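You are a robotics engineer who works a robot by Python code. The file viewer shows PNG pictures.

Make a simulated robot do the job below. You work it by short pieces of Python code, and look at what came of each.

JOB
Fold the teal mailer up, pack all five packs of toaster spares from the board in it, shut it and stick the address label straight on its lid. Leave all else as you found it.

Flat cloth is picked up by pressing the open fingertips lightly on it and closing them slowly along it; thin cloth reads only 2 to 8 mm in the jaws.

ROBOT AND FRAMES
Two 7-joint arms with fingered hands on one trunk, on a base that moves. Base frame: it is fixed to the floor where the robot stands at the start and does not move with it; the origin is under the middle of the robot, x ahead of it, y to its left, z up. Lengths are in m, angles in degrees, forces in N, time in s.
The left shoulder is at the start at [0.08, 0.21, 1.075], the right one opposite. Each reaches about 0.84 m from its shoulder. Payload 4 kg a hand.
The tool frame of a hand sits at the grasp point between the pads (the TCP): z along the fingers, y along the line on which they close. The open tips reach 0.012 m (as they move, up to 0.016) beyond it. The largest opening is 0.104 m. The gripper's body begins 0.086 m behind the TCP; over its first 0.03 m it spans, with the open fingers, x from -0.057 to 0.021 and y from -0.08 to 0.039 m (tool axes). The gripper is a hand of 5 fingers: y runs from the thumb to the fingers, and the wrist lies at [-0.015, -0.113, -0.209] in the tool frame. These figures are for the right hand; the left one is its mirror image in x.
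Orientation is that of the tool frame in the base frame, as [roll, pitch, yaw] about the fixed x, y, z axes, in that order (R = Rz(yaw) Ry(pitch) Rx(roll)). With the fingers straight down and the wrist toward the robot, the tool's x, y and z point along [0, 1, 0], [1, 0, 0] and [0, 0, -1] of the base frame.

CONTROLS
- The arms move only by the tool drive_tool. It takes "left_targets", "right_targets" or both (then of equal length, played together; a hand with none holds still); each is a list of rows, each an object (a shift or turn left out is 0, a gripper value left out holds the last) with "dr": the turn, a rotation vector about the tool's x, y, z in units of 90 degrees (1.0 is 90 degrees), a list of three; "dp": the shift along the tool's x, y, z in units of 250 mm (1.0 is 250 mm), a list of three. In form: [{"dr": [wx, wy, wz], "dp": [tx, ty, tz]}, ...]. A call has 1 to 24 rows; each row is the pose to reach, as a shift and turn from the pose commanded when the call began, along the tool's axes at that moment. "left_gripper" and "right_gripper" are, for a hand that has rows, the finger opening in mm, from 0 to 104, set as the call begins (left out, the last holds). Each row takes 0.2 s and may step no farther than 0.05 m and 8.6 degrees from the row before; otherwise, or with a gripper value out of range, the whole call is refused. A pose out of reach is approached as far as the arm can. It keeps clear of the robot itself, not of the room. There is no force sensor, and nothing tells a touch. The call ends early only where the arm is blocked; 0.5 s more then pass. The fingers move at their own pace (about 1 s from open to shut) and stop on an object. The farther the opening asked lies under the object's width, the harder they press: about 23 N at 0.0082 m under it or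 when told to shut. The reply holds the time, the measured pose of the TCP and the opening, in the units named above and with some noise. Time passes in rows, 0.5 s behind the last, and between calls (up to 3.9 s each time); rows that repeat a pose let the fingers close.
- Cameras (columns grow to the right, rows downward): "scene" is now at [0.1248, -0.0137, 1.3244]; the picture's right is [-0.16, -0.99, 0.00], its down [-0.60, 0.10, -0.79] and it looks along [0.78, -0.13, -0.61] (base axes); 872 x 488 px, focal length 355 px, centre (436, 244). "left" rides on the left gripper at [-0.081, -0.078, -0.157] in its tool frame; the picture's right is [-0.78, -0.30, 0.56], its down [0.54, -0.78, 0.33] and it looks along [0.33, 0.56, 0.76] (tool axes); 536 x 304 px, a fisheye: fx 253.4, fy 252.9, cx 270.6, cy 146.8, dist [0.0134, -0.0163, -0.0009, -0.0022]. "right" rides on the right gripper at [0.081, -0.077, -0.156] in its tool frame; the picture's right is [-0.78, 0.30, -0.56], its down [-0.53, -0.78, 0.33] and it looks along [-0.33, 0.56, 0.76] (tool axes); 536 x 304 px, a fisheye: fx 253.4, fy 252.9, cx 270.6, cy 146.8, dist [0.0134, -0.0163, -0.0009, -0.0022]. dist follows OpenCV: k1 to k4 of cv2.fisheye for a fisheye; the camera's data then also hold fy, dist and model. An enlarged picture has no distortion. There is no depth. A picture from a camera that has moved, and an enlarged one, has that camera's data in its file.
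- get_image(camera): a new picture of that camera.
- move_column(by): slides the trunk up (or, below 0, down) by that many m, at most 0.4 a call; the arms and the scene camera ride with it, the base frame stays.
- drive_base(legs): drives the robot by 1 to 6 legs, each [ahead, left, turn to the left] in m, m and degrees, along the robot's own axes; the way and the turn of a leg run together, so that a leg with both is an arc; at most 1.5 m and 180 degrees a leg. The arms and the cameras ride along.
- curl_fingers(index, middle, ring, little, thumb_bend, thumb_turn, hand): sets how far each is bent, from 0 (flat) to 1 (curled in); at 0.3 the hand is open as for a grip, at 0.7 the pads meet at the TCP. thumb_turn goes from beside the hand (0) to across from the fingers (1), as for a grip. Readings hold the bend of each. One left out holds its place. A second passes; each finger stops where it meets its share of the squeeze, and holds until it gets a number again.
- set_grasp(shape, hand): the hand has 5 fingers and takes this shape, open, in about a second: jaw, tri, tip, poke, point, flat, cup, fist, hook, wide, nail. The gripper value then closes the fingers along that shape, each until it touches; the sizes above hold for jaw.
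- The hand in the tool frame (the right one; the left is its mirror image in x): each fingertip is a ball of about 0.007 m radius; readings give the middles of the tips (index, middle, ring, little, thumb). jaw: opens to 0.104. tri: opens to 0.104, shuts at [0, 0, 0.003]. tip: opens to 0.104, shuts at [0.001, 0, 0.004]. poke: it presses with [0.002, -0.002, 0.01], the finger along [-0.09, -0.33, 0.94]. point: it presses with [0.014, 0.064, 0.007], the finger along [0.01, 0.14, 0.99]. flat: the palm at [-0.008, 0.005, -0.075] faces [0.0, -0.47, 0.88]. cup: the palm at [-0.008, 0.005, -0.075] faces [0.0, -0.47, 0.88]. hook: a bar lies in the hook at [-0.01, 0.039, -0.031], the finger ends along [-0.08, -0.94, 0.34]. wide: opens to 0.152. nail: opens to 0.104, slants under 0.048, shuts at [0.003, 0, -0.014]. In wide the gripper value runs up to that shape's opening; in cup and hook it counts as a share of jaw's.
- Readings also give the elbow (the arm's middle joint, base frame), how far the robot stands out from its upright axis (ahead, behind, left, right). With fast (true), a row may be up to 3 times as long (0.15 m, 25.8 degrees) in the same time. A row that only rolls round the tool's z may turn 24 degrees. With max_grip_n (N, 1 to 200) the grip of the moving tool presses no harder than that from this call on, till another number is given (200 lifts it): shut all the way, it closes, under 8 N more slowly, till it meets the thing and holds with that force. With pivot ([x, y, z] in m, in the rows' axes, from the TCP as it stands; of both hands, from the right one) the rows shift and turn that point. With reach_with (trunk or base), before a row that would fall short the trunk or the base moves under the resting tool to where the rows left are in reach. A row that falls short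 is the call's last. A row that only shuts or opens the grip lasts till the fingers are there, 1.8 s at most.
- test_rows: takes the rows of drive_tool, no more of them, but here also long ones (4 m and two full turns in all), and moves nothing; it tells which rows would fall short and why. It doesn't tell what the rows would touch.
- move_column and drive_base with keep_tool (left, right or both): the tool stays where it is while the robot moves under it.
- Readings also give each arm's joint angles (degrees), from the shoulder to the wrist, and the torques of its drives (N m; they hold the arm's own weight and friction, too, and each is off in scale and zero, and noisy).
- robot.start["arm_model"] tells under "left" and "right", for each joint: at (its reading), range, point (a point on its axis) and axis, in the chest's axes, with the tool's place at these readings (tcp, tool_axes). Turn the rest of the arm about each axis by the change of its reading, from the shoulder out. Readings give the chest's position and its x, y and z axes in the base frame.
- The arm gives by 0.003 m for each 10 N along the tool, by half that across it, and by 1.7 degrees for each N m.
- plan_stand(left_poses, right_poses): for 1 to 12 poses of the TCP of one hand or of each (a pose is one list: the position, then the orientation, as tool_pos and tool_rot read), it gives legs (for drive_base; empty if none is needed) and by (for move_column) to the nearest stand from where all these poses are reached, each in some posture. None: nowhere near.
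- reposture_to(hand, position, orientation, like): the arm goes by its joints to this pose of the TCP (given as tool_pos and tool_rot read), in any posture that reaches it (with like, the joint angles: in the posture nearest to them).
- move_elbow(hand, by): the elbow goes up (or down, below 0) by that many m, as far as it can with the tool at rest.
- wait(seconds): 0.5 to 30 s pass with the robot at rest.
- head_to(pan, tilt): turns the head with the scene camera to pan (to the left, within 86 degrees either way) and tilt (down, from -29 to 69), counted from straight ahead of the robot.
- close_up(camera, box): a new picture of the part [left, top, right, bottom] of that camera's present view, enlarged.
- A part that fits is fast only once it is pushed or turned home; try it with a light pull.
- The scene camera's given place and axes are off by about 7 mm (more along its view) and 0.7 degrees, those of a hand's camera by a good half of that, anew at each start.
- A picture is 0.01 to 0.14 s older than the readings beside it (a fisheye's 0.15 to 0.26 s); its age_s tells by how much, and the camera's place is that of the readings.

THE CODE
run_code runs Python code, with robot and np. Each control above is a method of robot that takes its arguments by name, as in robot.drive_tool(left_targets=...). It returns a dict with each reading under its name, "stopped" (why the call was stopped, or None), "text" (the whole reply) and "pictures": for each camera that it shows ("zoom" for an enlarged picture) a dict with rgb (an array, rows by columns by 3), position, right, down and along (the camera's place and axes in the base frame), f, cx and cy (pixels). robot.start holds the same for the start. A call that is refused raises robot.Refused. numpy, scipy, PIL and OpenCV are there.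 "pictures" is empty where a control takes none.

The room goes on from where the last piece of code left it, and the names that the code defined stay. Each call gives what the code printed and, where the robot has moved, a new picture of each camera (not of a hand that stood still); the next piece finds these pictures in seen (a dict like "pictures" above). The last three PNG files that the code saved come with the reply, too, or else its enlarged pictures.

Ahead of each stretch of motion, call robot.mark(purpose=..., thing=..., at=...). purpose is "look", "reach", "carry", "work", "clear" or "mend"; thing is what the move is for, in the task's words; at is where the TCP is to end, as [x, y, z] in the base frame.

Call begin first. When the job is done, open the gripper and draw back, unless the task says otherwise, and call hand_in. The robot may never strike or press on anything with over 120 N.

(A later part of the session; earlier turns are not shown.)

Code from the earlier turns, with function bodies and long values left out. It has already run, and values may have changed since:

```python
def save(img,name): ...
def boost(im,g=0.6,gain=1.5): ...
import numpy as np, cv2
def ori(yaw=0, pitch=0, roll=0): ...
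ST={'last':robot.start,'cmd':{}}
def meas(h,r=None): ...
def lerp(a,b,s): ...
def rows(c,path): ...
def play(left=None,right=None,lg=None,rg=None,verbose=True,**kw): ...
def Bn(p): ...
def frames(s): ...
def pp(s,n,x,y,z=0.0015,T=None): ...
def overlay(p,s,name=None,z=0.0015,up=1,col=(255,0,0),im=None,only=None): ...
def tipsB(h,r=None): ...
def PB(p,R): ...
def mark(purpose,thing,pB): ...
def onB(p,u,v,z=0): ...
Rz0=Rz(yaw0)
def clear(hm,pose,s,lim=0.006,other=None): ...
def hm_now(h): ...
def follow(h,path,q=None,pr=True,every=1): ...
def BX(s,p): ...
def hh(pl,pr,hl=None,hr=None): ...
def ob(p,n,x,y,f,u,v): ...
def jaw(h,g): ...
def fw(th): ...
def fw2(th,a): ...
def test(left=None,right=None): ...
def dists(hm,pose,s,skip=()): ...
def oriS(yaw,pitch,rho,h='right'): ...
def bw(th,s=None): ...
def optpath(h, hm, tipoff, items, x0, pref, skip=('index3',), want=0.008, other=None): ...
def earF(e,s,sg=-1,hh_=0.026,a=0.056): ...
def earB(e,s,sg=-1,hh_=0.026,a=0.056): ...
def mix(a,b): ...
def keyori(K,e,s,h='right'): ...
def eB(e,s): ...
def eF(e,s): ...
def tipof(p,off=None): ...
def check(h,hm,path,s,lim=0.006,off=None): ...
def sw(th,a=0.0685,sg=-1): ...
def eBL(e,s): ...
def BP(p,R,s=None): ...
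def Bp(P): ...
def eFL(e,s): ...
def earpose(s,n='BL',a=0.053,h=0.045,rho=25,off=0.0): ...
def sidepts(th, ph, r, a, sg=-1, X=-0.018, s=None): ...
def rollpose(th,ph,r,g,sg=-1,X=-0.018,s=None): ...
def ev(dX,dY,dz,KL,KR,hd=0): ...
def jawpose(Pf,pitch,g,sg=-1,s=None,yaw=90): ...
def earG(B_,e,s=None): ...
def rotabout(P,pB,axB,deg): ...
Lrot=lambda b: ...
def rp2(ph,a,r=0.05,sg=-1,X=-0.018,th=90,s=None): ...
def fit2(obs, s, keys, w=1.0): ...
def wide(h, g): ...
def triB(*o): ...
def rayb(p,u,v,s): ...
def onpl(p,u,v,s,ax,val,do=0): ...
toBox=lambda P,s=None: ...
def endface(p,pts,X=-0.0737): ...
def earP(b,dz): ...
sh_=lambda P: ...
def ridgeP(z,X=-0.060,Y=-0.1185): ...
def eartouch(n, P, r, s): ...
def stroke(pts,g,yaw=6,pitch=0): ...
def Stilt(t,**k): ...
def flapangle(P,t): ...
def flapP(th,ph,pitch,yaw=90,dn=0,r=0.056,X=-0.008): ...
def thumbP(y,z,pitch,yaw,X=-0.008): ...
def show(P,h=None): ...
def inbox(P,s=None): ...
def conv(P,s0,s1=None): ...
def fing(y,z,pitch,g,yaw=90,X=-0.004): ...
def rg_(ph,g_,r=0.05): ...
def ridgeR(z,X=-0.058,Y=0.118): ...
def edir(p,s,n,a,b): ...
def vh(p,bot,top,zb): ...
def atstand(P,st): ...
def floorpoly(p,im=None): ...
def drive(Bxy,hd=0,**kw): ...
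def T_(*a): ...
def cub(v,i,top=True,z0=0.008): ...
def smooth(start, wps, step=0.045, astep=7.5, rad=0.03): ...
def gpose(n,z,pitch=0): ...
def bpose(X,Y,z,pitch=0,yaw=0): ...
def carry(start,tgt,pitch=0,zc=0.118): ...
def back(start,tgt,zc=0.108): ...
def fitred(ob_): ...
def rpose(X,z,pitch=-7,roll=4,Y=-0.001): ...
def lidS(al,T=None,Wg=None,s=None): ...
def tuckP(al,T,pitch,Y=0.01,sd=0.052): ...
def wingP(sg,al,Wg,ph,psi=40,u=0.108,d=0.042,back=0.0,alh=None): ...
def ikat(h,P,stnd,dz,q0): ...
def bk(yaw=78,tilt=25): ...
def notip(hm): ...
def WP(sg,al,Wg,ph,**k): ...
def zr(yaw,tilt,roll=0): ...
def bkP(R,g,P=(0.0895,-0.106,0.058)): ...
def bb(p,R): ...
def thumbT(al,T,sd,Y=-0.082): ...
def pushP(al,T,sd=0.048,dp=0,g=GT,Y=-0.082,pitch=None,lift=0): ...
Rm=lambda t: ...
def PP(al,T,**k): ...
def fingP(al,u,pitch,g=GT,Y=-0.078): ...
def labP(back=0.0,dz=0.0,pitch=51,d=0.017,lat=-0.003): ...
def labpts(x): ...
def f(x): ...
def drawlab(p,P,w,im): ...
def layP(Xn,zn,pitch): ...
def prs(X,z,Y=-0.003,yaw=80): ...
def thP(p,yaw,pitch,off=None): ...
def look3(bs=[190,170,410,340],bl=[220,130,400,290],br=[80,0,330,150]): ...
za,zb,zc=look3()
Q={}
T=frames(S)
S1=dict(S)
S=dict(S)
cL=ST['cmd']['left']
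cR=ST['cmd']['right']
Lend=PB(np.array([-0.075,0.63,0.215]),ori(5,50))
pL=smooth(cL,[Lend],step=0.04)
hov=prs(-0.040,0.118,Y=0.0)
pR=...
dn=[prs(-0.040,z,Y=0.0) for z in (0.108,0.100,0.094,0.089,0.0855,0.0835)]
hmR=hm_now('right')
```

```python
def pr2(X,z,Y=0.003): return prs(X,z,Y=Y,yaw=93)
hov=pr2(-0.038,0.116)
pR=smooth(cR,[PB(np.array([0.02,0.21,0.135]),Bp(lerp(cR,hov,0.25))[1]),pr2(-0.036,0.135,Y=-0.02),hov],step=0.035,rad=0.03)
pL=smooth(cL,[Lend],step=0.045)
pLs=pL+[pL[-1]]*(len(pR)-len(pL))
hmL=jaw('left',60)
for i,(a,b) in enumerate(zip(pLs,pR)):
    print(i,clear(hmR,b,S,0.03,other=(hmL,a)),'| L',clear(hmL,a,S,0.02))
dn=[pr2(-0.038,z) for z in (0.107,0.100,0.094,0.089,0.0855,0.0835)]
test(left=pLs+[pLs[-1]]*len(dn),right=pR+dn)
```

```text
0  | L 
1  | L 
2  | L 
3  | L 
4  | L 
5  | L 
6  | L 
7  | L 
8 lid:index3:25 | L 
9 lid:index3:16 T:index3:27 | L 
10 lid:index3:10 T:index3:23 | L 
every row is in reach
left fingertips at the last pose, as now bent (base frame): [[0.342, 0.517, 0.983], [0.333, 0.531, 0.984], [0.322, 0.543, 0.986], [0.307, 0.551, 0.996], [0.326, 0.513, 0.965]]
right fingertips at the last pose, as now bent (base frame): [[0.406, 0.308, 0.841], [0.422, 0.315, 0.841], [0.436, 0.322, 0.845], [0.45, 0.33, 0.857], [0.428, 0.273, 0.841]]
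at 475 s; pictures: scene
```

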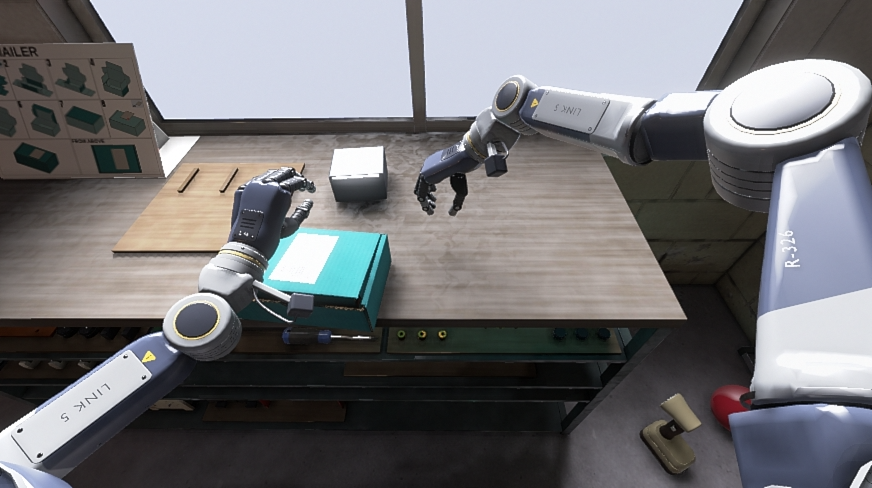

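```python
mark('mend','mailer lid and address label',Bn(dn[-2][0]))
r=play(left=pLs+[pLs[-1]]*(len(dn)-1),right=pR+dn[:-1],lg=60,max_grip_n=200)
print(inbox(meas('right'))[0],[np.round(toBox(t),4) for t in tipsB('right')])
za,_,zc=look3(bs=[190,170,410,340],bl=None,br=[90,100,360,304])
```

```text
left err mm (bench axes) [-2.1 -1.1  4.6] deg 0.7 gap 0.0588 q [106.5, 100.6, -106.8, 110.7, -63.5, -17.2, 158.6]
right err mm (bench axes) [-2.2  2.   6.5] deg 0.4 gap 0.0257 q [-15.3, 107.0, -125.0, 60.0, -34.5, 36.9, 145.8]
[-0.0404  0.0047  0.092 ] [array([-0.0477,  0.0246,  0.0874]), array([-0.0297,  0.0255,  0.0885]), array([-0.0142,  0.0271,  0.0916]), array([0.0014, 0.0302, 0.1045]), array([-0.0396, -0.0162,  0.0887])]
at 480 s; pictures: scene, right, left, z1.png, z3.png
```

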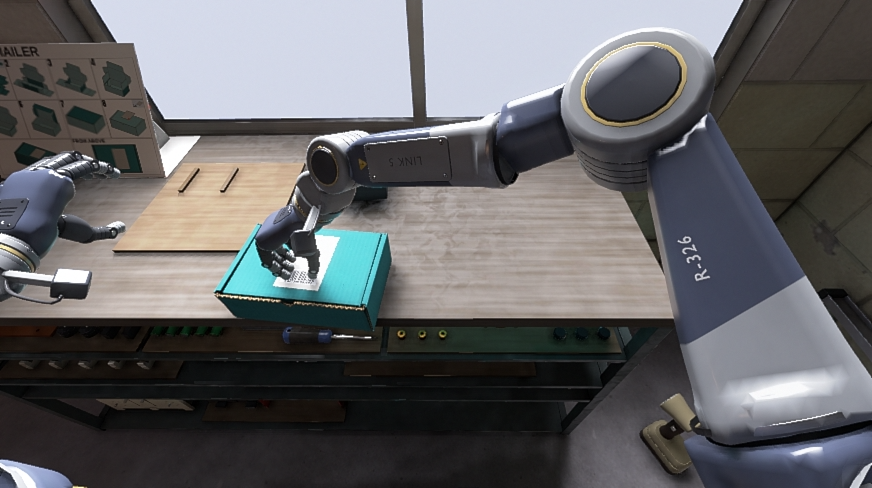

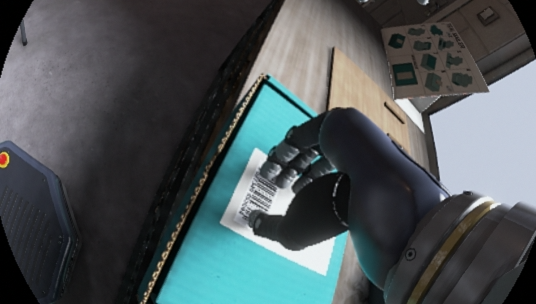

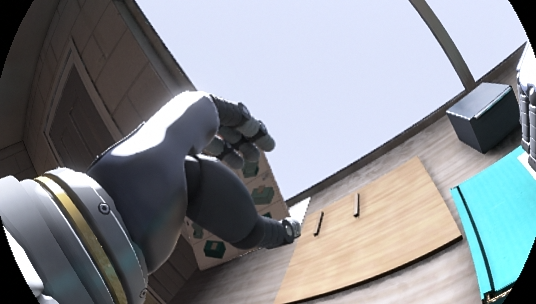

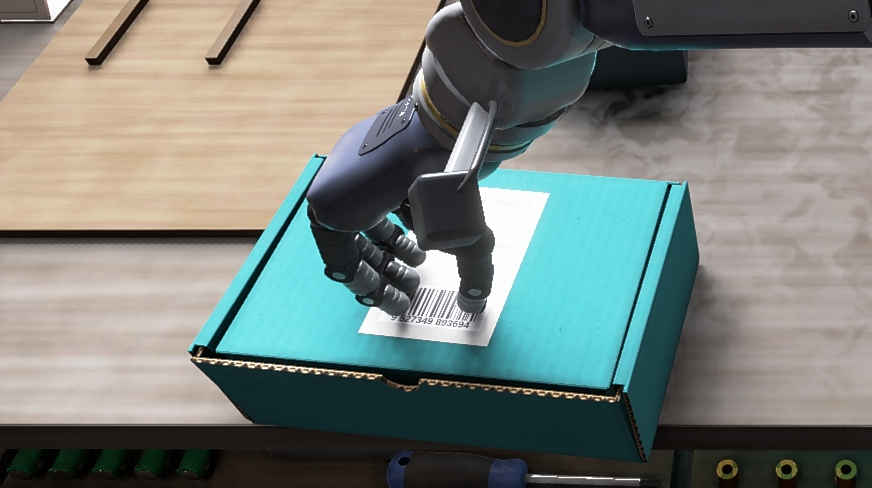

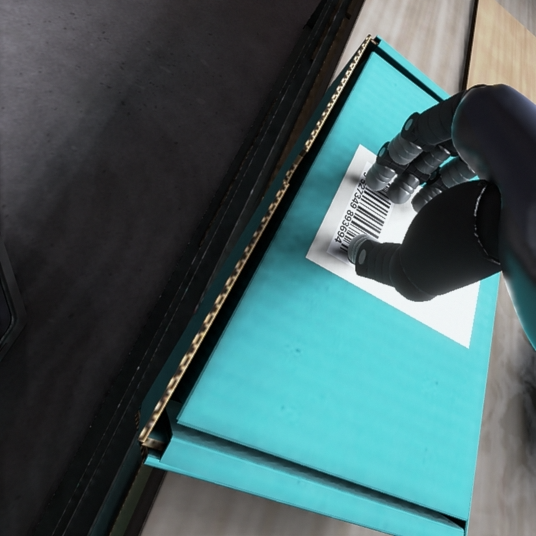

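```python
print(r['text'])
AM=robot.start['arm_model']['right']
from scipy.spatial.transform import Rotation as Ro
def jacW(h,r):
    am=robot.start['arm_model'][h]; q=np.array(r[h+'_joint angles'])-np.array(am['at'])
    C=np.array(r['chest axes']).T; cp=np.array(r['chest position'])
    R=np.eye(3); t=np.zeros(3); ax=[]; pt=[]
    for a,p,d in zip(am['axis'],am['point'],q):
        a=np.array(a); p=np.array(p); ax.append(C@R@a); pt.append(cp+C@(R@p+t))
        Rj=Ro.from_rotvec(a*np.radians(d)).as_matrix(); t=t+R@(p-Rj@p); R=R@Rj
    tcp=cp+C@(R@np.array(am['tcp'])+t)
    return np.array([np.cross(a,tcp-p) for a,p in zip(ax,pt)]).T,tcp
J,tcp=jacW('right',r); print(np.round(J,3),tcp, r['right_tool_pos'])
J,tcp=jacW('left',r); print(tcp, r['left_tool_pos'])
```

```text
time_s: 479.8
left_tool_pos: [0.3309, 0.5151, 0.9796]
left_tool_rot: [130.3, -0.5, 124.0]
left_finger_gap: 0.0588
left_shape: wide
left_bend: [0.47, 0.47, 0.47, 0.47, 0.48, 1.0]
left_fingertips: [[-0.0058, 0.0372, 0.0044], [0.0109, 0.0373, 0.0041], [0.0268, 0.037, -0.0003], [0.0424, 0.0397, -0.0118], [-0.0007, -0.038, 0.0025]]
left_joint angles: [106.5, 100.6, -106.8, 110.7, -63.5, -17.2, 158.6]
left_joint torques: [0.81, 9.17, 5.05, 0.92, -0.23, -1.39, 0.16]
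left_elbow: [-0.1308, 0.282, 1.1292]
right_tool_pos: [0.4173, 0.2939, 0.852]
right_tool_rot: [179.3, -0.3, -155.6]
right_finger_gap: 0.0257
right_shape: jaw
right_bend: [0.6, 0.6, 0.6, 0.6, 0.6, 1.0]
right_fingertips: [[0.0062, 0.0202, 0.0049], [-0.0118, 0.0201, 0.0037], [-0.0274, 0.0209, 0.0005], [-0.0431, 0.0233, -0.0124], [0.0003, -0.021, 0.0031]]
right_joint angles: [-15.3, 107.0, -125.0, 60.0, -34.5, 36.9, 145.8]
right_joint torques: [-0.64, 11.0, 0.96, -2.08, -0.21, -0.47, 0.06]
right_elbow: [0.5149, -0.0842, 1.1663]
left joints allow a turn about the tool's z of: [0.0, 0.0]
right joints allow a turn about the tool's z of: [10.0, -50.0]
trunk travel left (down, up): [-0.444, 0.396]
robot x, y, heading: [0.127, -0.1295, 29.5]
stands out: [0.531, 0.27, 0.548, 0.288]
chest position: [0.128, -0.1293, 1.0693]
chest axes: [[0.8707, 0.4918, -0.0011], [-0.4918, 0.8707, -0.0013], [0.0003, 0.0017, 1.0]]
head pan, tilt: [-0.1, 48.0]
[[ 0.566  0.154 -0.313 -0.371 -0.163 -0.048 -0.037]
 [-0.117  0.154  0.182 -0.257  0.009 -0.216 -0.004]
 [ 0.001  0.482  0.305 -0.194  0.053 -0.089  0.009]] [0.4169 0.2908 0.8515] [0.4173, 0.2939, 0.852]
[0.3295 0.5124 0.9812] [0.3309, 0.5151, 0.9796]
at 480 s; pictures: none, as the robot has not moved
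```

```python
S_a=dict(S); S_b=dict(S); S_b.update(x=0.008,y=0.350,yaw=-3.0)
def at_(t,X,z):
    global S
    keep=S; S={**S_a,**{k:S_a[k]+(S_b[k]-S_a[k])*t for k in ('x','y','yaw')}}; p=pr2(X,z); S=keep; return p
ts=[0.06,0.18,0.34,0.5,0.66,0.82,0.94,1.0]
path=[at_(0,-0.038,0.0825),at_(0,-0.038,0.0815)]+[at_(t,-0.038,0.082) for t in ts]
test(right=path)
mark('mend','mailer',Bn(path[-1][0]))
r=play(right=path)
S=dict(S_b); S['lid']=89.5
print(inbox(meas('right'))[0],r['right_joint torques'],np.round(Rz0.T@(meas('left')[0]-ST['cmd']['left'][0])*1000,1))
za,_,zc=look3(bs=[220,160,440,330],bl=None,br=[90,100,360,304])
```

```text
every row is in reach
right fingertips at the last pose, as now bent (base frame): [[0.488, 0.311, 0.839], [0.503, 0.319, 0.839], [0.517, 0.327, 0.843], [0.53, 0.337, 0.855], [0.513, 0.278, 0.839]]
right err mm (bench axes) [-4.3  4.7 10. ] deg 0.5 gap 0.0255 q [-12.5, 99.3, -118.3, 42.4, -32.0, 51.4, 127.6]
[-0.0425  0.0075  0.092 ] [3.28, 10.03, -2.15, -2.81, -1.95, -0.39, -0.31] [-2.7 -0.9  4.2]
at 482 s; pictures: scene, right, z1.png, z3.png
```

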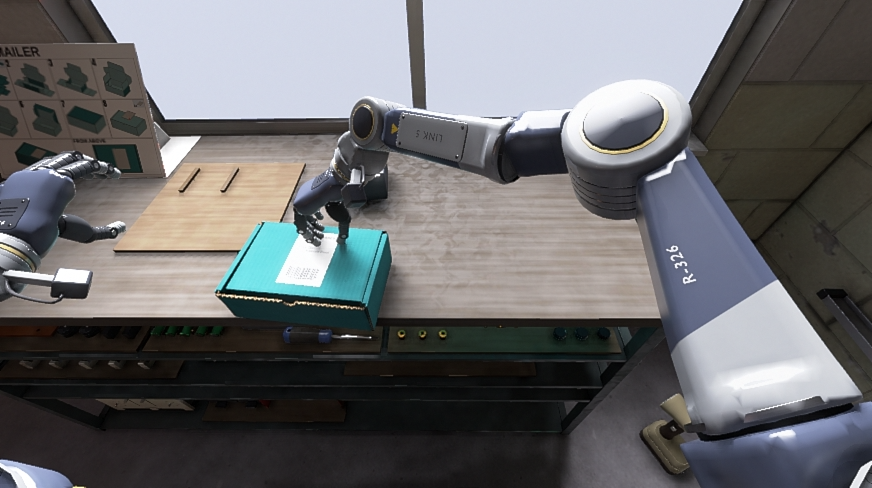

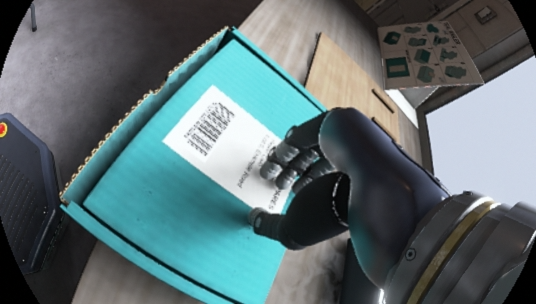

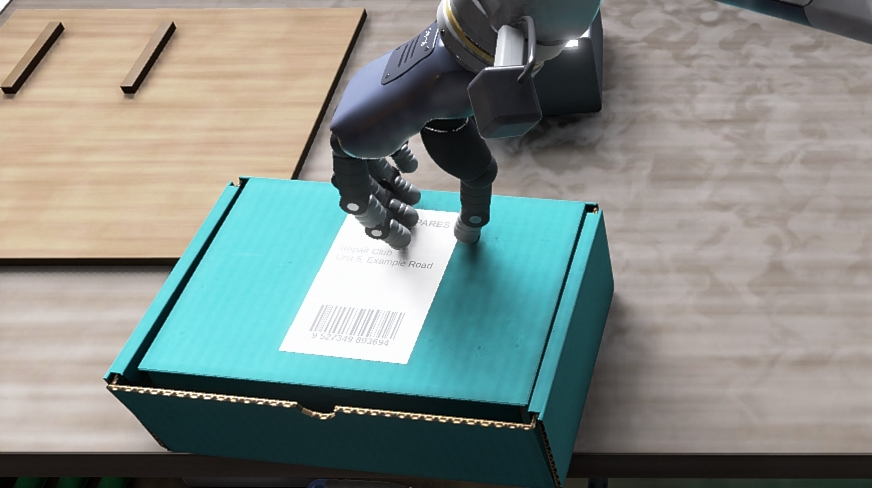

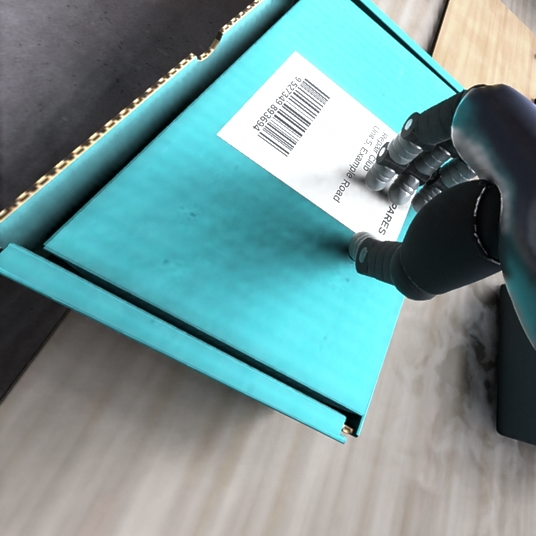

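```python
S=dict(S_a); S['lid']=89.5
sc=seen['scene']
print('board corners',onB(sc,268,250,0.006),onB(sc,305,163,0.006))
print('FRbot',onB(za,570,487),'FLbot',onB(za,166,449),'BRbot',onB(za,613,295))
g=60; hmR=jaw('right',g)
for yw in (105,112,119,126):
    for X in (-0.125,-0.115,-0.108,-0.102):
        print(yw,X,clear(hmR,bb((X,-0.012,0.056),ori(yw,1)),S,0.012))
```

```text
board corners [0.0118 0.505  0.006 ] [0.3066 0.508  0.006 ]
FRbot [-0.1575  0.2664  0.    ] FLbot [-0.136   0.5138  0.    ] BRbot [-0.0122  0.2553  0.    ]
105 -0.125 F:little3:2 lid:little3:10 T:little3:10
105 -0.115 F:little3:-8 lid:little3:0 T:little3:0
105 -0.108 F:little3:-4 lid:little3:-6 T:little3:-7
105 -0.102 F:ring3:-5 lid:little3:-7 T:little3:-5
112 -0.125 F:little3:8
112 -0.115 F:little3:-2 lid:little3:6 T:little3:6
112 -0.108 F:little3:-9 lid:little3:-1 T:little3:-1
112 -0.102 F:thumb2:-5 lid:little3:-6 T:little3:-7
119 -0.125 F:thumb2:12
119 -0.115 F:thumb2:2 lid:thumb2:10 T:thumb2:10
119 -0.108 F:thumb2:-5 lid:thumb2:3 T:thumb2:3
119 -0.102 F:thumb2:-11 lid:thumb2:-3 T:thumb2:-3
126 -0.125 F:thumb2:6
126 -0.115 F:thumb2:-4 lid:thumb2:4 T:thumb2:4
126 -0.108 F:thumb2:-11 lid:thumb2:-2 T:thumb2:-3
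126 -0.102 F:thumb3:-9 lid:thumb2:-8 T:thumb2:-9
at 482 s; pictures: none, as the robot has not moved
```

```python
pc_,Rc_=inbox(ST['cmd']['right']); print(pc_)
up=[bb(pc_+[-0.007,0.003,0.004],Rc_),bb(pc_+[-0.010,0.004,0.012],Rc_),bb(pc_+[-0.018,0.005,0.028],Rc_)]
mark('clear','address label',Bn(up[-1][0]))
r=play(right=up)
za,_,zc=look3(bs=[200,190,410,350],bl=None,br=[50,20,360,304])
```

```text
[ 0.041  -0.0235  0.082 ]
right err mm (bench axes) [-1.  -1.3  1.3] deg 0.2 gap 0.0268 q [-11.6, 103.1, -118.5, 47.6, -32.4, 50.2, 131.3]
at 484 s; pictures: scene, right, z1.png, z3.png
```

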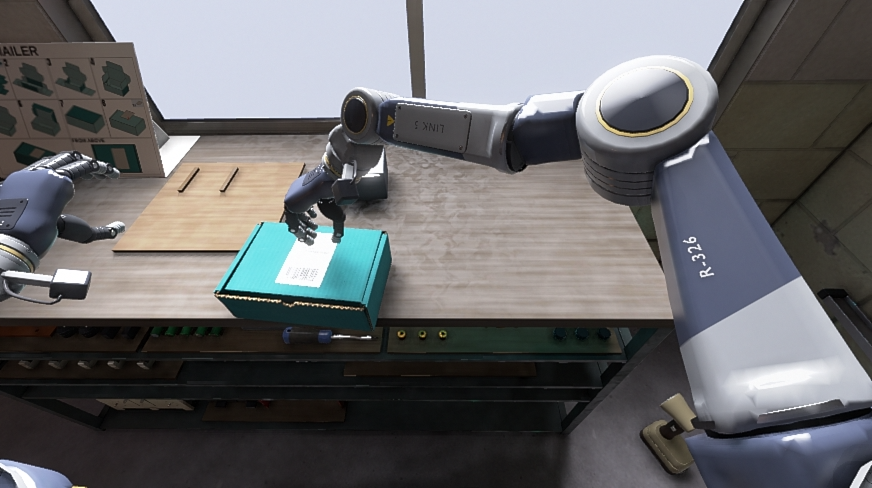

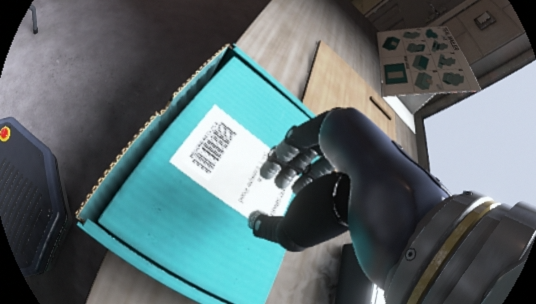

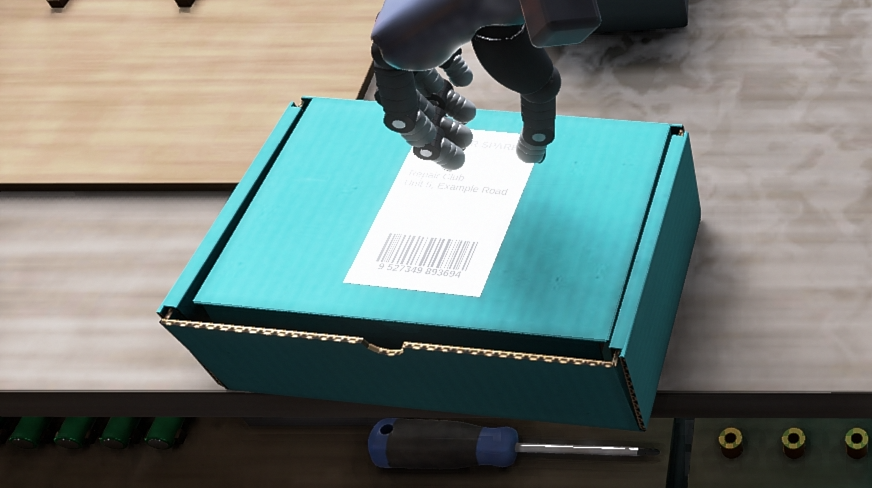

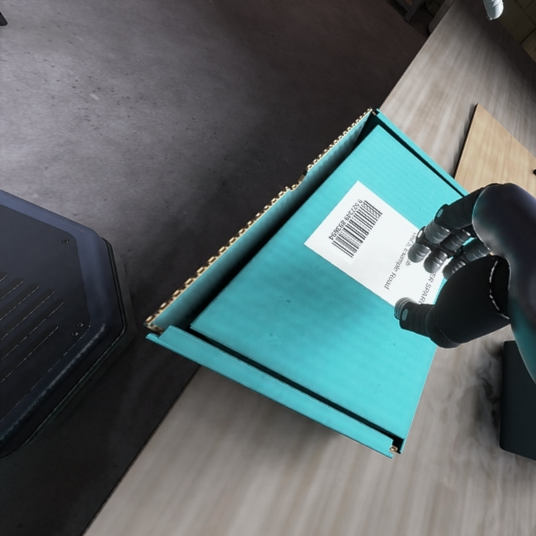

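```python
zc=robot.close_up(camera='right',box=[60,130,200,280])['pictures']['zoom']; save(zc['rgb'],'/tmp/z3.png')
zd=robot.close_up(camera='right',box=[170,30,330,190])['pictures']['zoom']; save(zd['rgb'],'/tmp/z4.png')
zl=robot.close_up(camera='left',box=[430,130,536,304])['pictures']['zoom']; save(zl['rgb'],'/tmp/z2.png')
```

```text
at 484 s; pictures: z3.png, z4.png, z2.png
```

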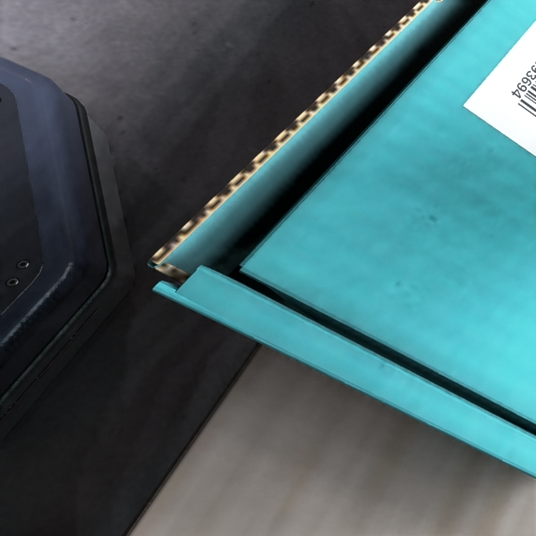

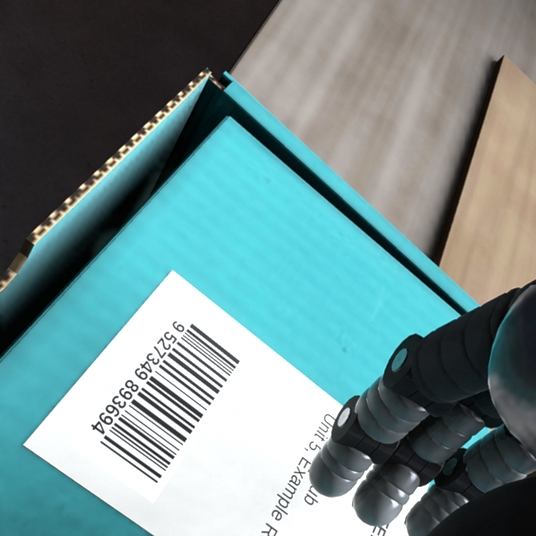

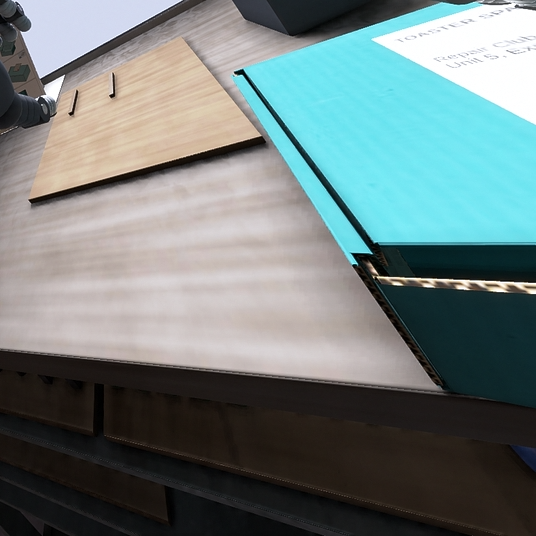

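```python
for nm,o in dict(lidFR=[(za,609,341),(zc,240,267)],lidFL=[(za,194,300),(zd,229,116),(zl,378,244)],FtopR=[(za,617,364),(zc,152,263)],FtopL=[(za,162,321),(zd,210,70),(zl,377,280)],
                 sideR_out=[(za,623,350),(zc,176,290)],sideR_in=[(za,611,348),(zc,203,266)],labNR=[(za,480,296),(zd,23,444)],labNL=[(za,344,282),(zd,173,270)],lidBL=[(za,304,98),(zl,243,69)]).items():
    p,e=triB(*o); print(nm,np.round(toBox(p),4),e)
T=frames(S)
print('model lid front', toBox(pp(S,'T',0,0,0,T)), toBox(pp(S,'lid',0,0,0,T)))
zs=robot.close_up(camera='scene',box=[340,215,410,335])['pictures']['zoom']; save(boost(zs['rgb']),'/tmp/z1.png')
overlay(za,S,name='/tmp/o1.png',only=['lid','B','F'])
```

```text
lidFR [-0.0662 -0.1071  0.0693] [3.4, 3.4]
lidFL [-0.0698  0.1161  0.0698] [2.9, 2.3, 4.3]
FtopR [-0.0813 -0.1156  0.0731] [3.9, 3.9]
FtopL [-0.0853  0.1243  0.0721] [3.4, 2.3, 4.5]
sideR_out [-0.073  -0.1173  0.0735] [3.1, 3.1]
sideR_in [-0.0725 -0.1107  0.0734] [3.3, 3.3]
labNR [-0.0508 -0.0352  0.0746] [2.2, 2.2]
labNL [-0.0515  0.0388  0.074 ] [1.5, 1.5]
lidBL [0.0725 0.1195 0.0826] [4.3, 4.3]
model lid front [-0.0852  0.      0.3791] [0.2302 0.     0.0857]
at 484 s; pictures: z1.png, o1.png
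```

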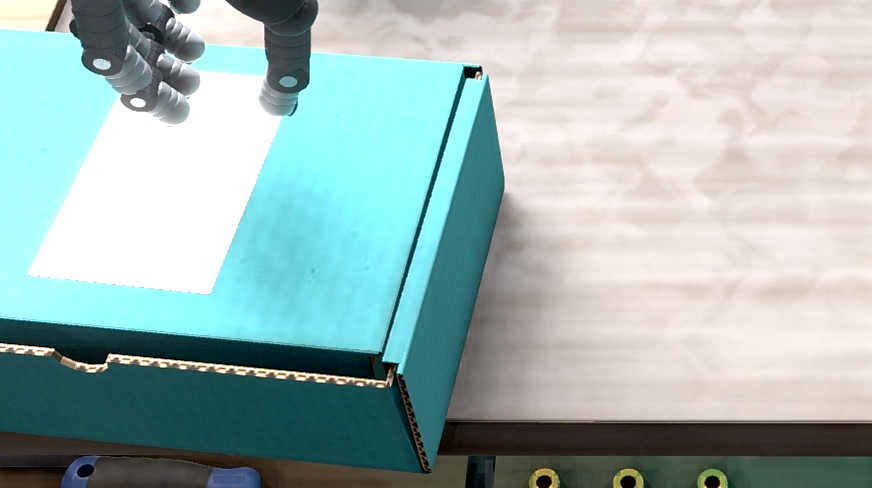

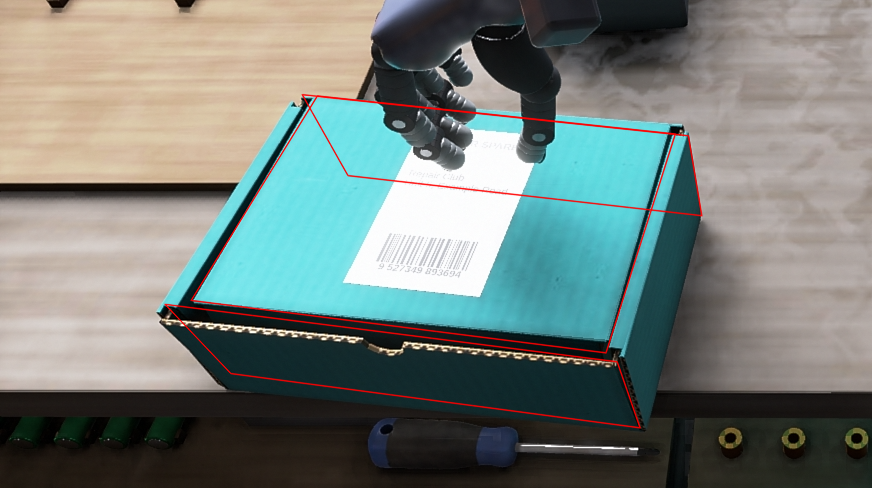

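```python
S.update(x=-0.0680,y=0.3840,yaw=-6.4,F=85,B=88,lid=95)
cL=ST['cmd']['left']; cR=ST['cmd']['right']
hmL=jaw('left',2)
for yw,pt in ((0,45),(-12,45),(-12,55),(-22,50)):
    def lp(X,z=0.054,Y=-0.006): return bb((X,Y,z),ori(yw,pt))
    pL=smooth(cL,[bb((-0.10,0.13,0.135),ori(yw+5,pt+2)),lp(-0.112,0.062,0.01),lp(-0.104)],step=0.04,rad=0.04)
    push=[lp(X) for X in (-0.094,-0.085,-0.074,-0.062,-0.05,-0.038,-0.029,-0.025)]
    print('==',yw,pt,len(pL)); test(left=pL+push); follow('left',pL+push,every=4)
    for X in (-0.104,-0.097,-0.093): print(X,clear(hmL,lp(X),S,0.012))
```

```text
== 0 45 10
left hand would fall short: row 1, 2, 3, 4, 5, 6, 7, 8, 9, 10 (row 1: the arm would meet the robot's body; short by 0.006 m and 0.0 degrees; another posture of the arm reaches the last pose; with reach_with the robot looks for a place from which the rows are in reach)
left fingertips at the last pose, as now bent (base frame): [[0.464, 0.295, 0.837], [0.457, 0.311, 0.838], [0.448, 0.325, 0.841], [0.437, 0.336, 0.851], [0.411, 0.28, 0.785]]
Traceback (most recent call last):
  File "code326", line 9, in <module>
    print('==',yw,pt,len(pL)); test(left=pL+push); follow('left',pL+push,every=4)
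                                                   ~~~~~~^^^^^^^^^^^^^^^^^^^^^^^^
KeyError: 'left'
at 484 s; pictures: scene
```

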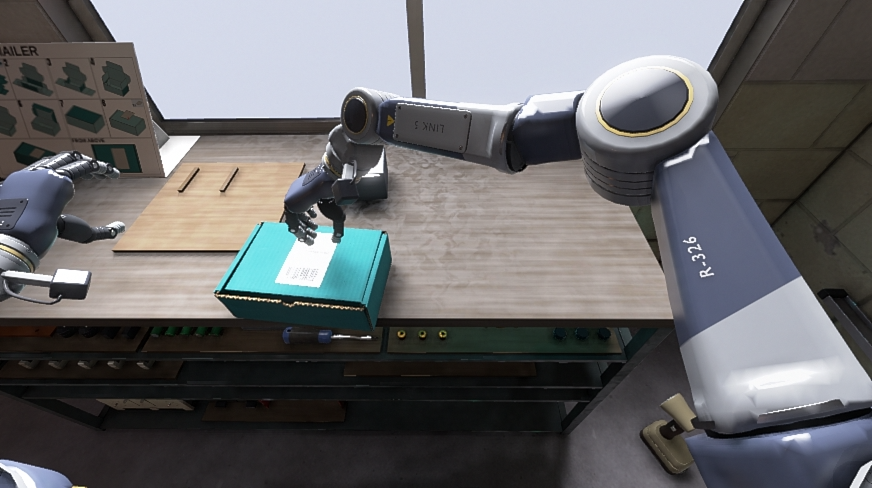

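```python
mine={'Q','AM','T','TH','g','up','hov','dn','ts','path','A1','A2','S1','S2','Ro','J','tcp','sc','za','zb','zc','zd','zl','zs','p','e','d','a','b','i','o','nm','c0','cL','cR','X','yw','pt','hmL','hmR','push','lp','im','z1','z2','z3','c','r','fn'}
AM=robot.start['arm_model']
cL=ST['cmd']['left']; mL=meas('left')
follow('left',[mL])
def testL(path):
    n=len(path); k=int(np.ceil(n/24))
    t=robot.test_rows(left_targets=rows(ST['cmd']['left'],path[::-1][::k][::-1]))['text']; return t.split('\n')[0][:330]
for yw,pt in ((0,45),(-12,45),(-12,58),(-25,50),(-25,60)):
    def lp(X,z=0.054,Y=-0.006): return bb((X,Y,z),ori(yw,pt))
    for via in ([PB(np.array([-0.05,0.55,0.185]),ori(-8,56))],[PB(np.array([-0.05,0.55,0.185]),ori(-25,56))]):
        pL=smooth(cL,via+[lp(-0.105,0.12,0.06),lp(-0.108,0.062,0.005),lp(-0.104)],step=0.04,rad=0.04)
        push=[lp(X) for X in (-0.094,-0.085,-0.074,-0.062,-0.05,-0.038,-0.029,-0.025)]
        print('==',yw,pt,len(pL),testL(pL+push))
```

```text
0 [ 106.  100. -107.  110.  -63.  -17.  158.] e0 cam0.116 elbow [-0.59  0.65  0.37]
== 0 45 11 left hand would fall short: row 11 (row 11: joint 1, 3 at its end (1 is at the shoulder); short by 0.011 m and 0.0 degrees; another posture of the arm reaches the last pose; with reach_with the robot looks for a place from which the rows are in reach)
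== 0 45 12 left hand would fall short: row 2, 3, 4, 5, 6, 12 (row 2: joint 1, 7 at its end (1 is at the shoulder); short by 0.018 m and 7.0 degrees; another posture of the arm reaches the last pose; with reach_with the robot looks for a place from which the rows are in reach)
== -12 45 11 left hand would fall short: row 3, 4, 5, 6 (row 3: joint 7 at its end (1 is at the shoulder); short by 0.006 m and 1.0 degrees; another posture of the arm reaches the last pose; with reach_with the robot looks for a place from which the rows are in reach)
== -12 45 12 left hand would fall short: row 2, 3, 4, 5, 6, 7, 8 (row 2: joint 1, 7 at its end (1 is at the shoulder); short by 0.018 m and 7.0 degrees; another posture of the arm reaches the last pose; with reach_with the robot looks for a place from which the rows are in reach)
== -12 58 11 left hand would fall short: row 3, 4, 5, 6, 10, 11 (row 3: joint 7 at its end (1 is at the shoulder); short by 0.012 m and 2.0 degrees; another posture of the arm reaches the last pose; with reach_with the robot looks for a place from which the rows are in reach)
== -12 58 12 left hand would fall short: row 2, 3, 4, 5, 6, 7, 8, 9, 11, 12 (row 2: joint 1, 7 at its end (1 is at the shoulder); short by 0.018 m and 7.0 degrees; another posture of the arm reaches the last pose; with reach_with the robot looks for a place from which the rows are in reach)
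== -25 50 11 left hand would fall short: row 3, 4, 5, 6, 7, 8, 9, 10, 11, 12, 13, 14, 15 (row 3: joint 7 at its end (1 is at the shoulder); short by 0.025 m and 4.0 degrees; another posture of the arm reaches the last pose; with reach_with the robot looks for a place from which the rows are in reach)
== -25 50 12 left hand would fall short: row 2, 3, 4, 5, 6, 7, 8, 9, 10, 11, 12, 13, 14, 15 (row 2: joint 1, 7 at its end (1 is at the shoulder); short by 0.019 m and 7.0 degrees; another posture of the arm reaches the last pose; with reach_with the robot looks for a place from which the rows are in reach)
== -25 60 11 left hand would fall short: row 3, 4, 5, 6, 7, 8, 9, 10, 11, 12, 13, 14, 15 (row 3: joint 7 at its end (1 is at the shoulder); short by 0.024 m and 4.0 degrees; another posture of the arm reaches the last pose; with reach_with the robot looks for a place from which the rows are in reach)
== -25 60 12 left hand would fall short: row 2, 3, 4, 5, 6, 7, 8, 9, 10, 11, 12, 13, 14, 15, 16 (row 2: joint 1, 7 at its end (1 is at the shoulder); short by 0.019 m and 7.0 degrees; another posture of the arm reaches the last pose; with reach_with the robot looks for a place from which the rows are in reach)
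at 484 s; pictures: scene
```

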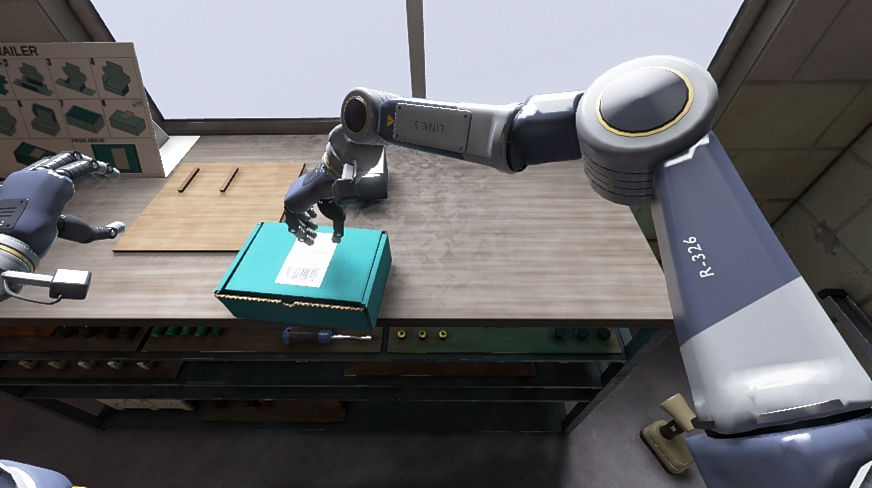

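```python
for yw,pt in ((0,35),(-5,40),(-5,32),(-10,35),(5,35)):
    def lp(X,z=0.054,Y=-0.006): return bb((X,Y,z),ori(yw,pt))
    via=[PB(np.array([-0.055,0.53,0.175]),ori(-4,53))]
    pL=smooth(cL,via+[lp(-0.100,0.115,0.035),lp(-0.105,0.06,-0.004),lp(-0.103)],step=0.04,rad=0.03)
    push=[lp(X) for X in (-0.094,-0.085,-0.074,-0.062,-0.05,-0.038,-0.029,-0.025)]
    print('==',yw,pt,len(pL),testL(pL+push)); follow('left',pL+push,every=5)
    for X in (-0.103,-0.097,-0.093): print(X,clear(hmL,lp(X),S,0.012))
```

```text
== 0 35 11 every row is in reach
0 [ 106.   93. -105.  111.  -62.  -14.  150.] e0 cam0.116 elbow [-0.59  0.65  0.33]
5 [  98.  101. -124.  130.  -50.  -33.  136.] e0 cam0.116 elbow [-0.55  0.66  0.37]
10 [  91.   83. -142.  135.  -46.  -49.  111.] e0 cam0.116 elbow [-0.51  0.67  0.29]
15 [  84.   77. -130.  129.  -31.  -46.  101.] e0 cam0.116 elbow [-0.48  0.67  0.25]
18 [  82.   73. -124.  125.  -25.  -44.   94.] e0 cam0.116 elbow [-0.47  0.66  0.23]
-0.103 F:middle2:-9 lid:middle2:6 T:middle2:6
-0.097 F:index3:-9 lid:middle2:0 T:middle2:0
-0.093 F:ring3:-9 lid:middle2:-4 T:middle2:-4
== -5 40 11 every row is in reach
0 [ 106.   93. -105.  111.  -62.  -14.  150.] e0 cam0.116 elbow [-0.59  0.65  0.33]
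5 [  99.   99. -125.  127.  -64.  -32.  146.] e0 cam0.116 elbow [-0.56  0.66  0.37]
10 [  94.   83. -145.  131.  -64.  -44.  124.] e0 cam0.116 elbow [-0.52  0.67  0.29]
15 [  88.   77. -134.  125.  -49.  -39.  114.] e0 cam0.116 elbow [-0.5   0.67  0.26]
18 [  85.   74. -128.  122.  -42.  -36.  107.] e0 cam0.116 elbow [-0.49  0.66  0.24]
-0.103 F:middle2:-9 lid:middle2:7 T:middle2:7
-0.097 F:index2:-9 lid:middle2:1 T:middle2:1
-0.093 F:index3:-9 lid:middle2:-3 T:middle2:-3
== -5 32 11 left hand would fall short: row 7 (row 7: the arm would meet the robot's body; short by 0.037 m and 5.0 degrees; another posture of the arm reaches the last pose; with reach_with the robot looks for a place from which the rows are in reach)
0 [ 106.   93. -105.  111.  -62.  -14.  150.] e0 cam0.116 elbow [-0.59  0.65  0.33]
5 [ 100.  101. -121.  128.  -52.  -26.  138.] e0 cam0.116 elbow [-0.56  0.66  0.37]
10 [  91.   87. -138.  135.  -43.  -40.  112.] e0 cam0.116 elbow [-0.51  0.67  0.31]
15 [  85.   81. -127.  128.  -26.  -37.   99.] e0 cam0.116 elbow [-0.48  0.67  0.27]
18 [  82.   77. -122.  124.  -18.  -36.   91.] e0 cam0.116 elbow [-0.47  0.67  0.25]
-0.103 F:ring2:-8 lid:middle2:4 T:middle2:4
-0.097 F:index3:-9 lid:middle2:-2 T:middle2:-2
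-0.093 F:ring3:-9 lid:middle2:-5 T:middle2:-6
== -10 35 11 every row is in reach
0 [ 106.   93. -105.  111.  -62.  -14.  150.] e0 cam0.116 elbow [-0.59  0.65  0.33]
5 [ 101.   98. -121.  126.  -66.  -23.  148.] e0 cam0.116 elbow [-0.57  0.66  0.36]
10 [  94.   89. -140.  131.  -58.  -33.  124.] e0 cam0.116 elbow [-0.53  0.67  0.32]
15 [  87.   82. -129.  125.  -40.  -29.  110.] e0 cam0.116 elbow [-0.49  0.67  0.28]
18 [  85.   78. -124.  121.  -31.  -27.  101.] e0 cam0.116 elbow [-0.48  0.67  0.26]
-0.103 F:ring3:-8 lid:middle2:4 T:middle2:4
-0.097 F:middle3:-9 lid:middle2:-2 T:middle2:-2
-0.093 F:index3:-9 lid:middle2:-6 T:middle2:-6
== 5 35 11 every row is in reach
0 [ 106.   93. -105.  111.  -62.  -14.  150.] e0 cam0.116 elbow [-0.59  0.65  0.33]
5 [  96.  100. -124.  131.  -44.  -37.  131.] e0 cam0.116 elbow [-0.54  0.66  0.37]
10 [  88.   79. -143.  136.  -42.  -58.  107.] e0 cam0.116 elbow [-0.5   0.67  0.26]
15 [  82.   73. -130.  130.  -29.  -55.   98.] e0 cam0.116 elbow [-0.47  0.66  0.23]
18 [  80.   69. -124.  126.  -24.  -52.   92.] e0 cam0.116 elbow [-0.46  0.65  0.21]
-0.103 F:middle2:-9 lid:middle2:7 T:middle2:7
-0.097 F:index3:-9 lid:middle2:1 T:middle2:1
-0.093 F:middle3:-8 lid:middle2:-3 T:middle2:-3
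at 484 s; pictures: scene
```

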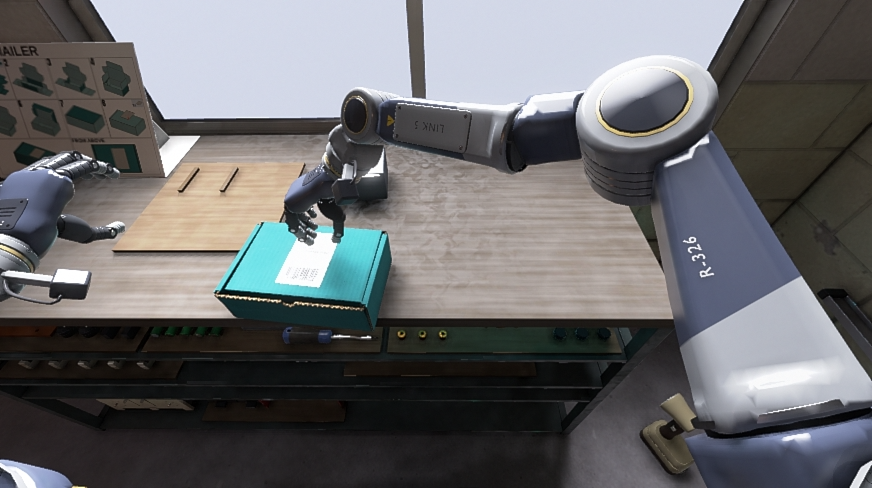

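```python
best=None
for yw,pt in ((-5,42),(-5,48),(-10,42),(0,42),(-10,50)):
    def lp(X,z=0.056,Y=-0.006): return bb((X,Y,z),ori(yw,pt))
    via=[PB(np.array([-0.065,0.53,0.175]),ori(-4,53))]
    pL=smooth(cL,via+[lp(-0.118,0.105,0.035),lp(-0.121,0.05,-0.002),lp(-0.119)],step=0.04,rad=0.03)
    pL=smooth(cL,via+[lp(-0.116,0.105,0.04),lp(-0.121)],step=0.04,rad=0.03)
    push=[lp(X) for X in (-0.112,-0.103,-0.092,-0.08,-0.068,-0.056,-0.047,-0.043)]
    print('==',yw,pt,len(pL),testL(pL+push)); follow('left',pL[-1:],every=5)
    for i,p in enumerate(pL[-6:]): print(np.round(inbox(p)[0],3),clear(hmL,p,S,0.012))
    print(-0.112,clear(hmL,lp(-0.112),S,0.012))
```

```text
== -5 42 11 left hand would fall short: row 11 (row 11: joint 1, 3 at its end (1 is at the shoulder); short by 0.004 m and 0.0 degrees; another posture of the arm reaches the last pose; with reach_with the robot looks for a place from which the rows are in reach)
0 [ 106.   79. -146.  132.  -73.  -35.  124.] e3 cam0.116 elbow [-0.59  0.65  0.27]
[-0.072  0.085  0.135] 
[-0.094  0.063  0.12 ] 
[-0.112  0.039  0.102] 
[-0.119  0.014  0.078] 
[-0.12   0.001  0.063] F:middle2:9
[-0.121 -0.006  0.056] F:middle2:9
-0.112 F:middle2:0
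== -5 48 11 left hand would fall short: row 9, 10, 11, 12 (row 9: joint 1, 3 at its end (1 is at the shoulder); short by 0.007 m and 0.0 degrees; another posture of the arm reaches the last pose; with reach_with the robot looks for a place from which the rows are in reach)
0 [ 106.   78. -146.  129.  -83.  -36.  133.] e12 cam0.116 elbow [-0.59  0.65  0.26]
[-0.072  0.085  0.135] 
[-0.094  0.063  0.12 ] 
[-0.112  0.039  0.102] 
[-0.119  0.014  0.078] 
[-0.12   0.001  0.063] F:middle2:12
[-0.121 -0.006  0.056] F:middle2:11
-0.112 F:middle2:2
== -10 42 11 every row is in reach
0 [ 104.   83. -146.  130.  -83.  -34.  136.] e0 cam0.116 elbow [-0.57  0.66  0.29]
[-0.072  0.085  0.135] 
[-0.094  0.063  0.12 ] 
[-0.112  0.039  0.102] 
[-0.119  0.014  0.078] 
[-0.12   0.001  0.063] F:middle2:9
[-0.121 -0.006  0.056] F:middle2:8
-0.112 F:middle2:-1
== 0 42 11 left hand would fall short: row 10, 11 (row 10: joint 1, 3 at its end (1 is at the shoulder); short by 0.008 m and 0.0 degrees; another posture of the arm reaches the last pose; with reach_with the robot looks for a place from which the rows are in reach)
0 [ 106.   76. -146.  134.  -63.  -40.  112.] e6 cam0.116 elbow [-0.58  0.65  0.25]
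[-0.072  0.085  0.135] 
[-0.094  0.063  0.12 ] 
[-0.112  0.039  0.102] 
[-0.119  0.014  0.078] 
[-0.12   0.001  0.063] F:middle2:10
[-0.121 -0.006  0.056] F:middle2:10
-0.112 F:middle2:1
== -10 50 11 left hand would fall short: row 10, 11, 12 (row 10: joint 1, 3 at its end (1 is at the shoulder); short by 0.02 m and 0.0 degrees; another posture of the arm reaches the last pose; with reach_with the robot looks for a place from which the rows are in reach)
0 [ 106.   79. -146.  125.  -99.  -36.  148.] e10 cam0.116 elbow [-0.59  0.65  0.27]
[-0.072  0.085  0.135] 
[-0.094  0.063  0.12 ] 
[-0.112  0.039  0.102] 
[-0.119  0.014  0.078] 
[-0.12   0.001  0.063] 
[-0.121 -0.006  0.056] F:middle2:11
-0.112 F:middle2:2
at 484 s; pictures: scene
```

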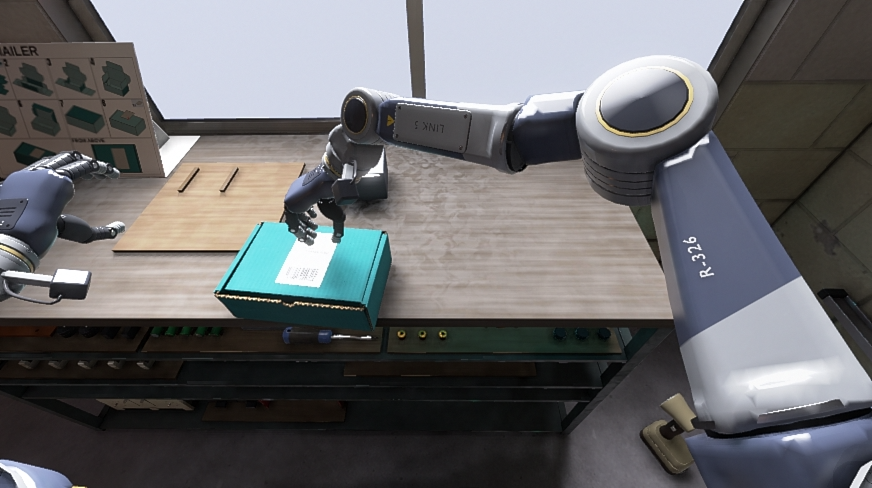

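```python
def lp(X,z=0.058,Y=-0.014): return bb((X,Y,z),ori(-9,42))
via=[PB(np.array([-0.065,0.53,0.175]),ori(-4,53))]
pL=smooth(cL,via+[lp(-0.114,0.105,0.035),lp(-0.118)],step=0.04,rad=0.03)
push=[lp(X) for X in (-0.111,-0.103,-0.093,-0.082,-0.071,-0.061,-0.054,-0.051)]
Rc_=inbox(cR)[1]
def rp(z,X=0.032,Y=0.002): return bb((X,Y,z),Rc_)
n=len(pL)
pR=[cR]*(n-5)+[lerp(cR,rp(0.100),0.5),rp(0.100),rp(0.091),rp(0.0855),rp(0.083)]
pushR=[rp(z) for z in np.linspace(0.0825,0.0815,len(push))]
test(left=pL+push,right=pR+pushR)
hmR=hm_now('right')
for i,(a,b) in enumerate(zip(pL+push,pR+pushR)):
    print(i,np.round(inbox(a)[0],3),clear(hmL,a,S if i<n else dict(S,x=1.0),0.02,other=(hmR,b)))
```

```text
every row is in reach
left fingertips at the last pose, as now bent (base frame): [[0.444, 0.274, 0.84], [0.44, 0.29, 0.84], [0.434, 0.305, 0.843], [0.425, 0.318, 0.854], [0.388, 0.266, 0.791]]
right fingertips at the last pose, as now bent (base frame): [[0.47, 0.332, 0.839], [0.484, 0.34, 0.839], [0.498, 0.349, 0.843], [0.511, 0.358, 0.855], [0.495, 0.298, 0.839]]
0 [-0.03   0.224  0.207] 
1 [-0.023  0.191  0.194] 
2 [-0.018  0.159  0.18 ] 
3 [-0.028  0.13   0.165] 
4 [-0.049  0.106  0.15 ] 
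5 [-0.071  0.082  0.135] 
6 [-0.093  0.058  0.12 ] 
7 [-0.11   0.033  0.102] 
8 [-0.116  0.008  0.079] F:middle3:12
9 [-0.117 -0.007  0.065] F:middle2:7
10 [-0.118 -0.014  0.058] F:middle2:5
11 [-0.111 -0.014  0.058] 
12 [-0.103 -0.014  0.058] 
13 [-0.093 -0.014  0.058] 
14 [-0.082 -0.014  0.058] 
15 [-0.071 -0.014  0.058] 
16 [-0.061 -0.014  0.058] 
17 [-0.054 -0.014  0.058] 
18 [-0.051 -0.014  0.058]
at 484 s; pictures: scene
```

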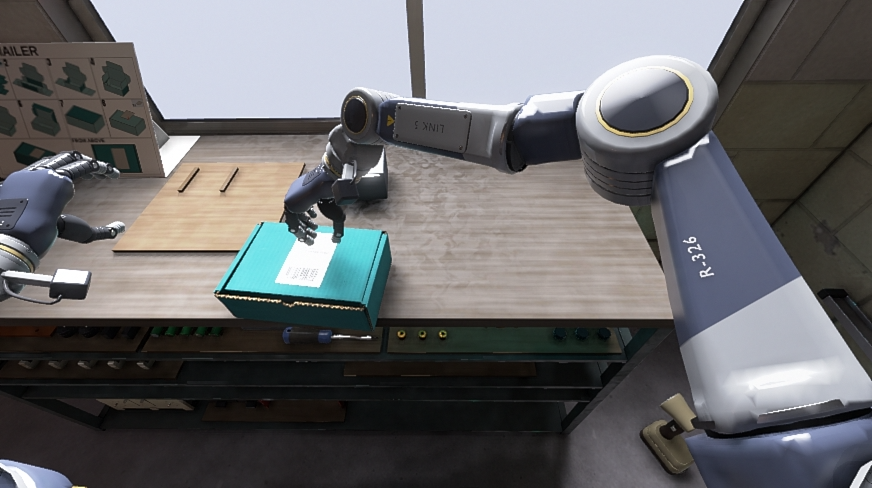

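```python
mark('mend','mailer',Bn(pL[-1][0]))
r=play(left=pL,right=pR,lg=3)
print(inbox(meas('left'))[0],inbox(meas('right'))[0],r['right_joint torques'],r['stopped'])
za,zb,zc=look3(bs=[200,190,410,350],bl=[200,100,440,304],br=[50,20,360,304])
```

```text
left err mm (bench axes) [-0.4  0.8  2.5] deg 0.7 gap 0.0046 q [101.6, 82.4, -147.2, 131.7, -76.7, -37.8, 129.0]
right err mm (bench axes) [-0.1  0.1  8.7] deg 0.3 gap 0.0274 q [-17.3, 98.0, -118.8, 37.3, -32.7, 52.2, 128.8]
[-0.1185 -0.0132  0.0605] [0.0319 0.0021 0.0917] [-1.27, 8.25, -0.71, -0.85, -0.46, -0.23, -0.09] None
at 487 s; pictures: scene, right, left, z1.png, z2.png, z3.png
```

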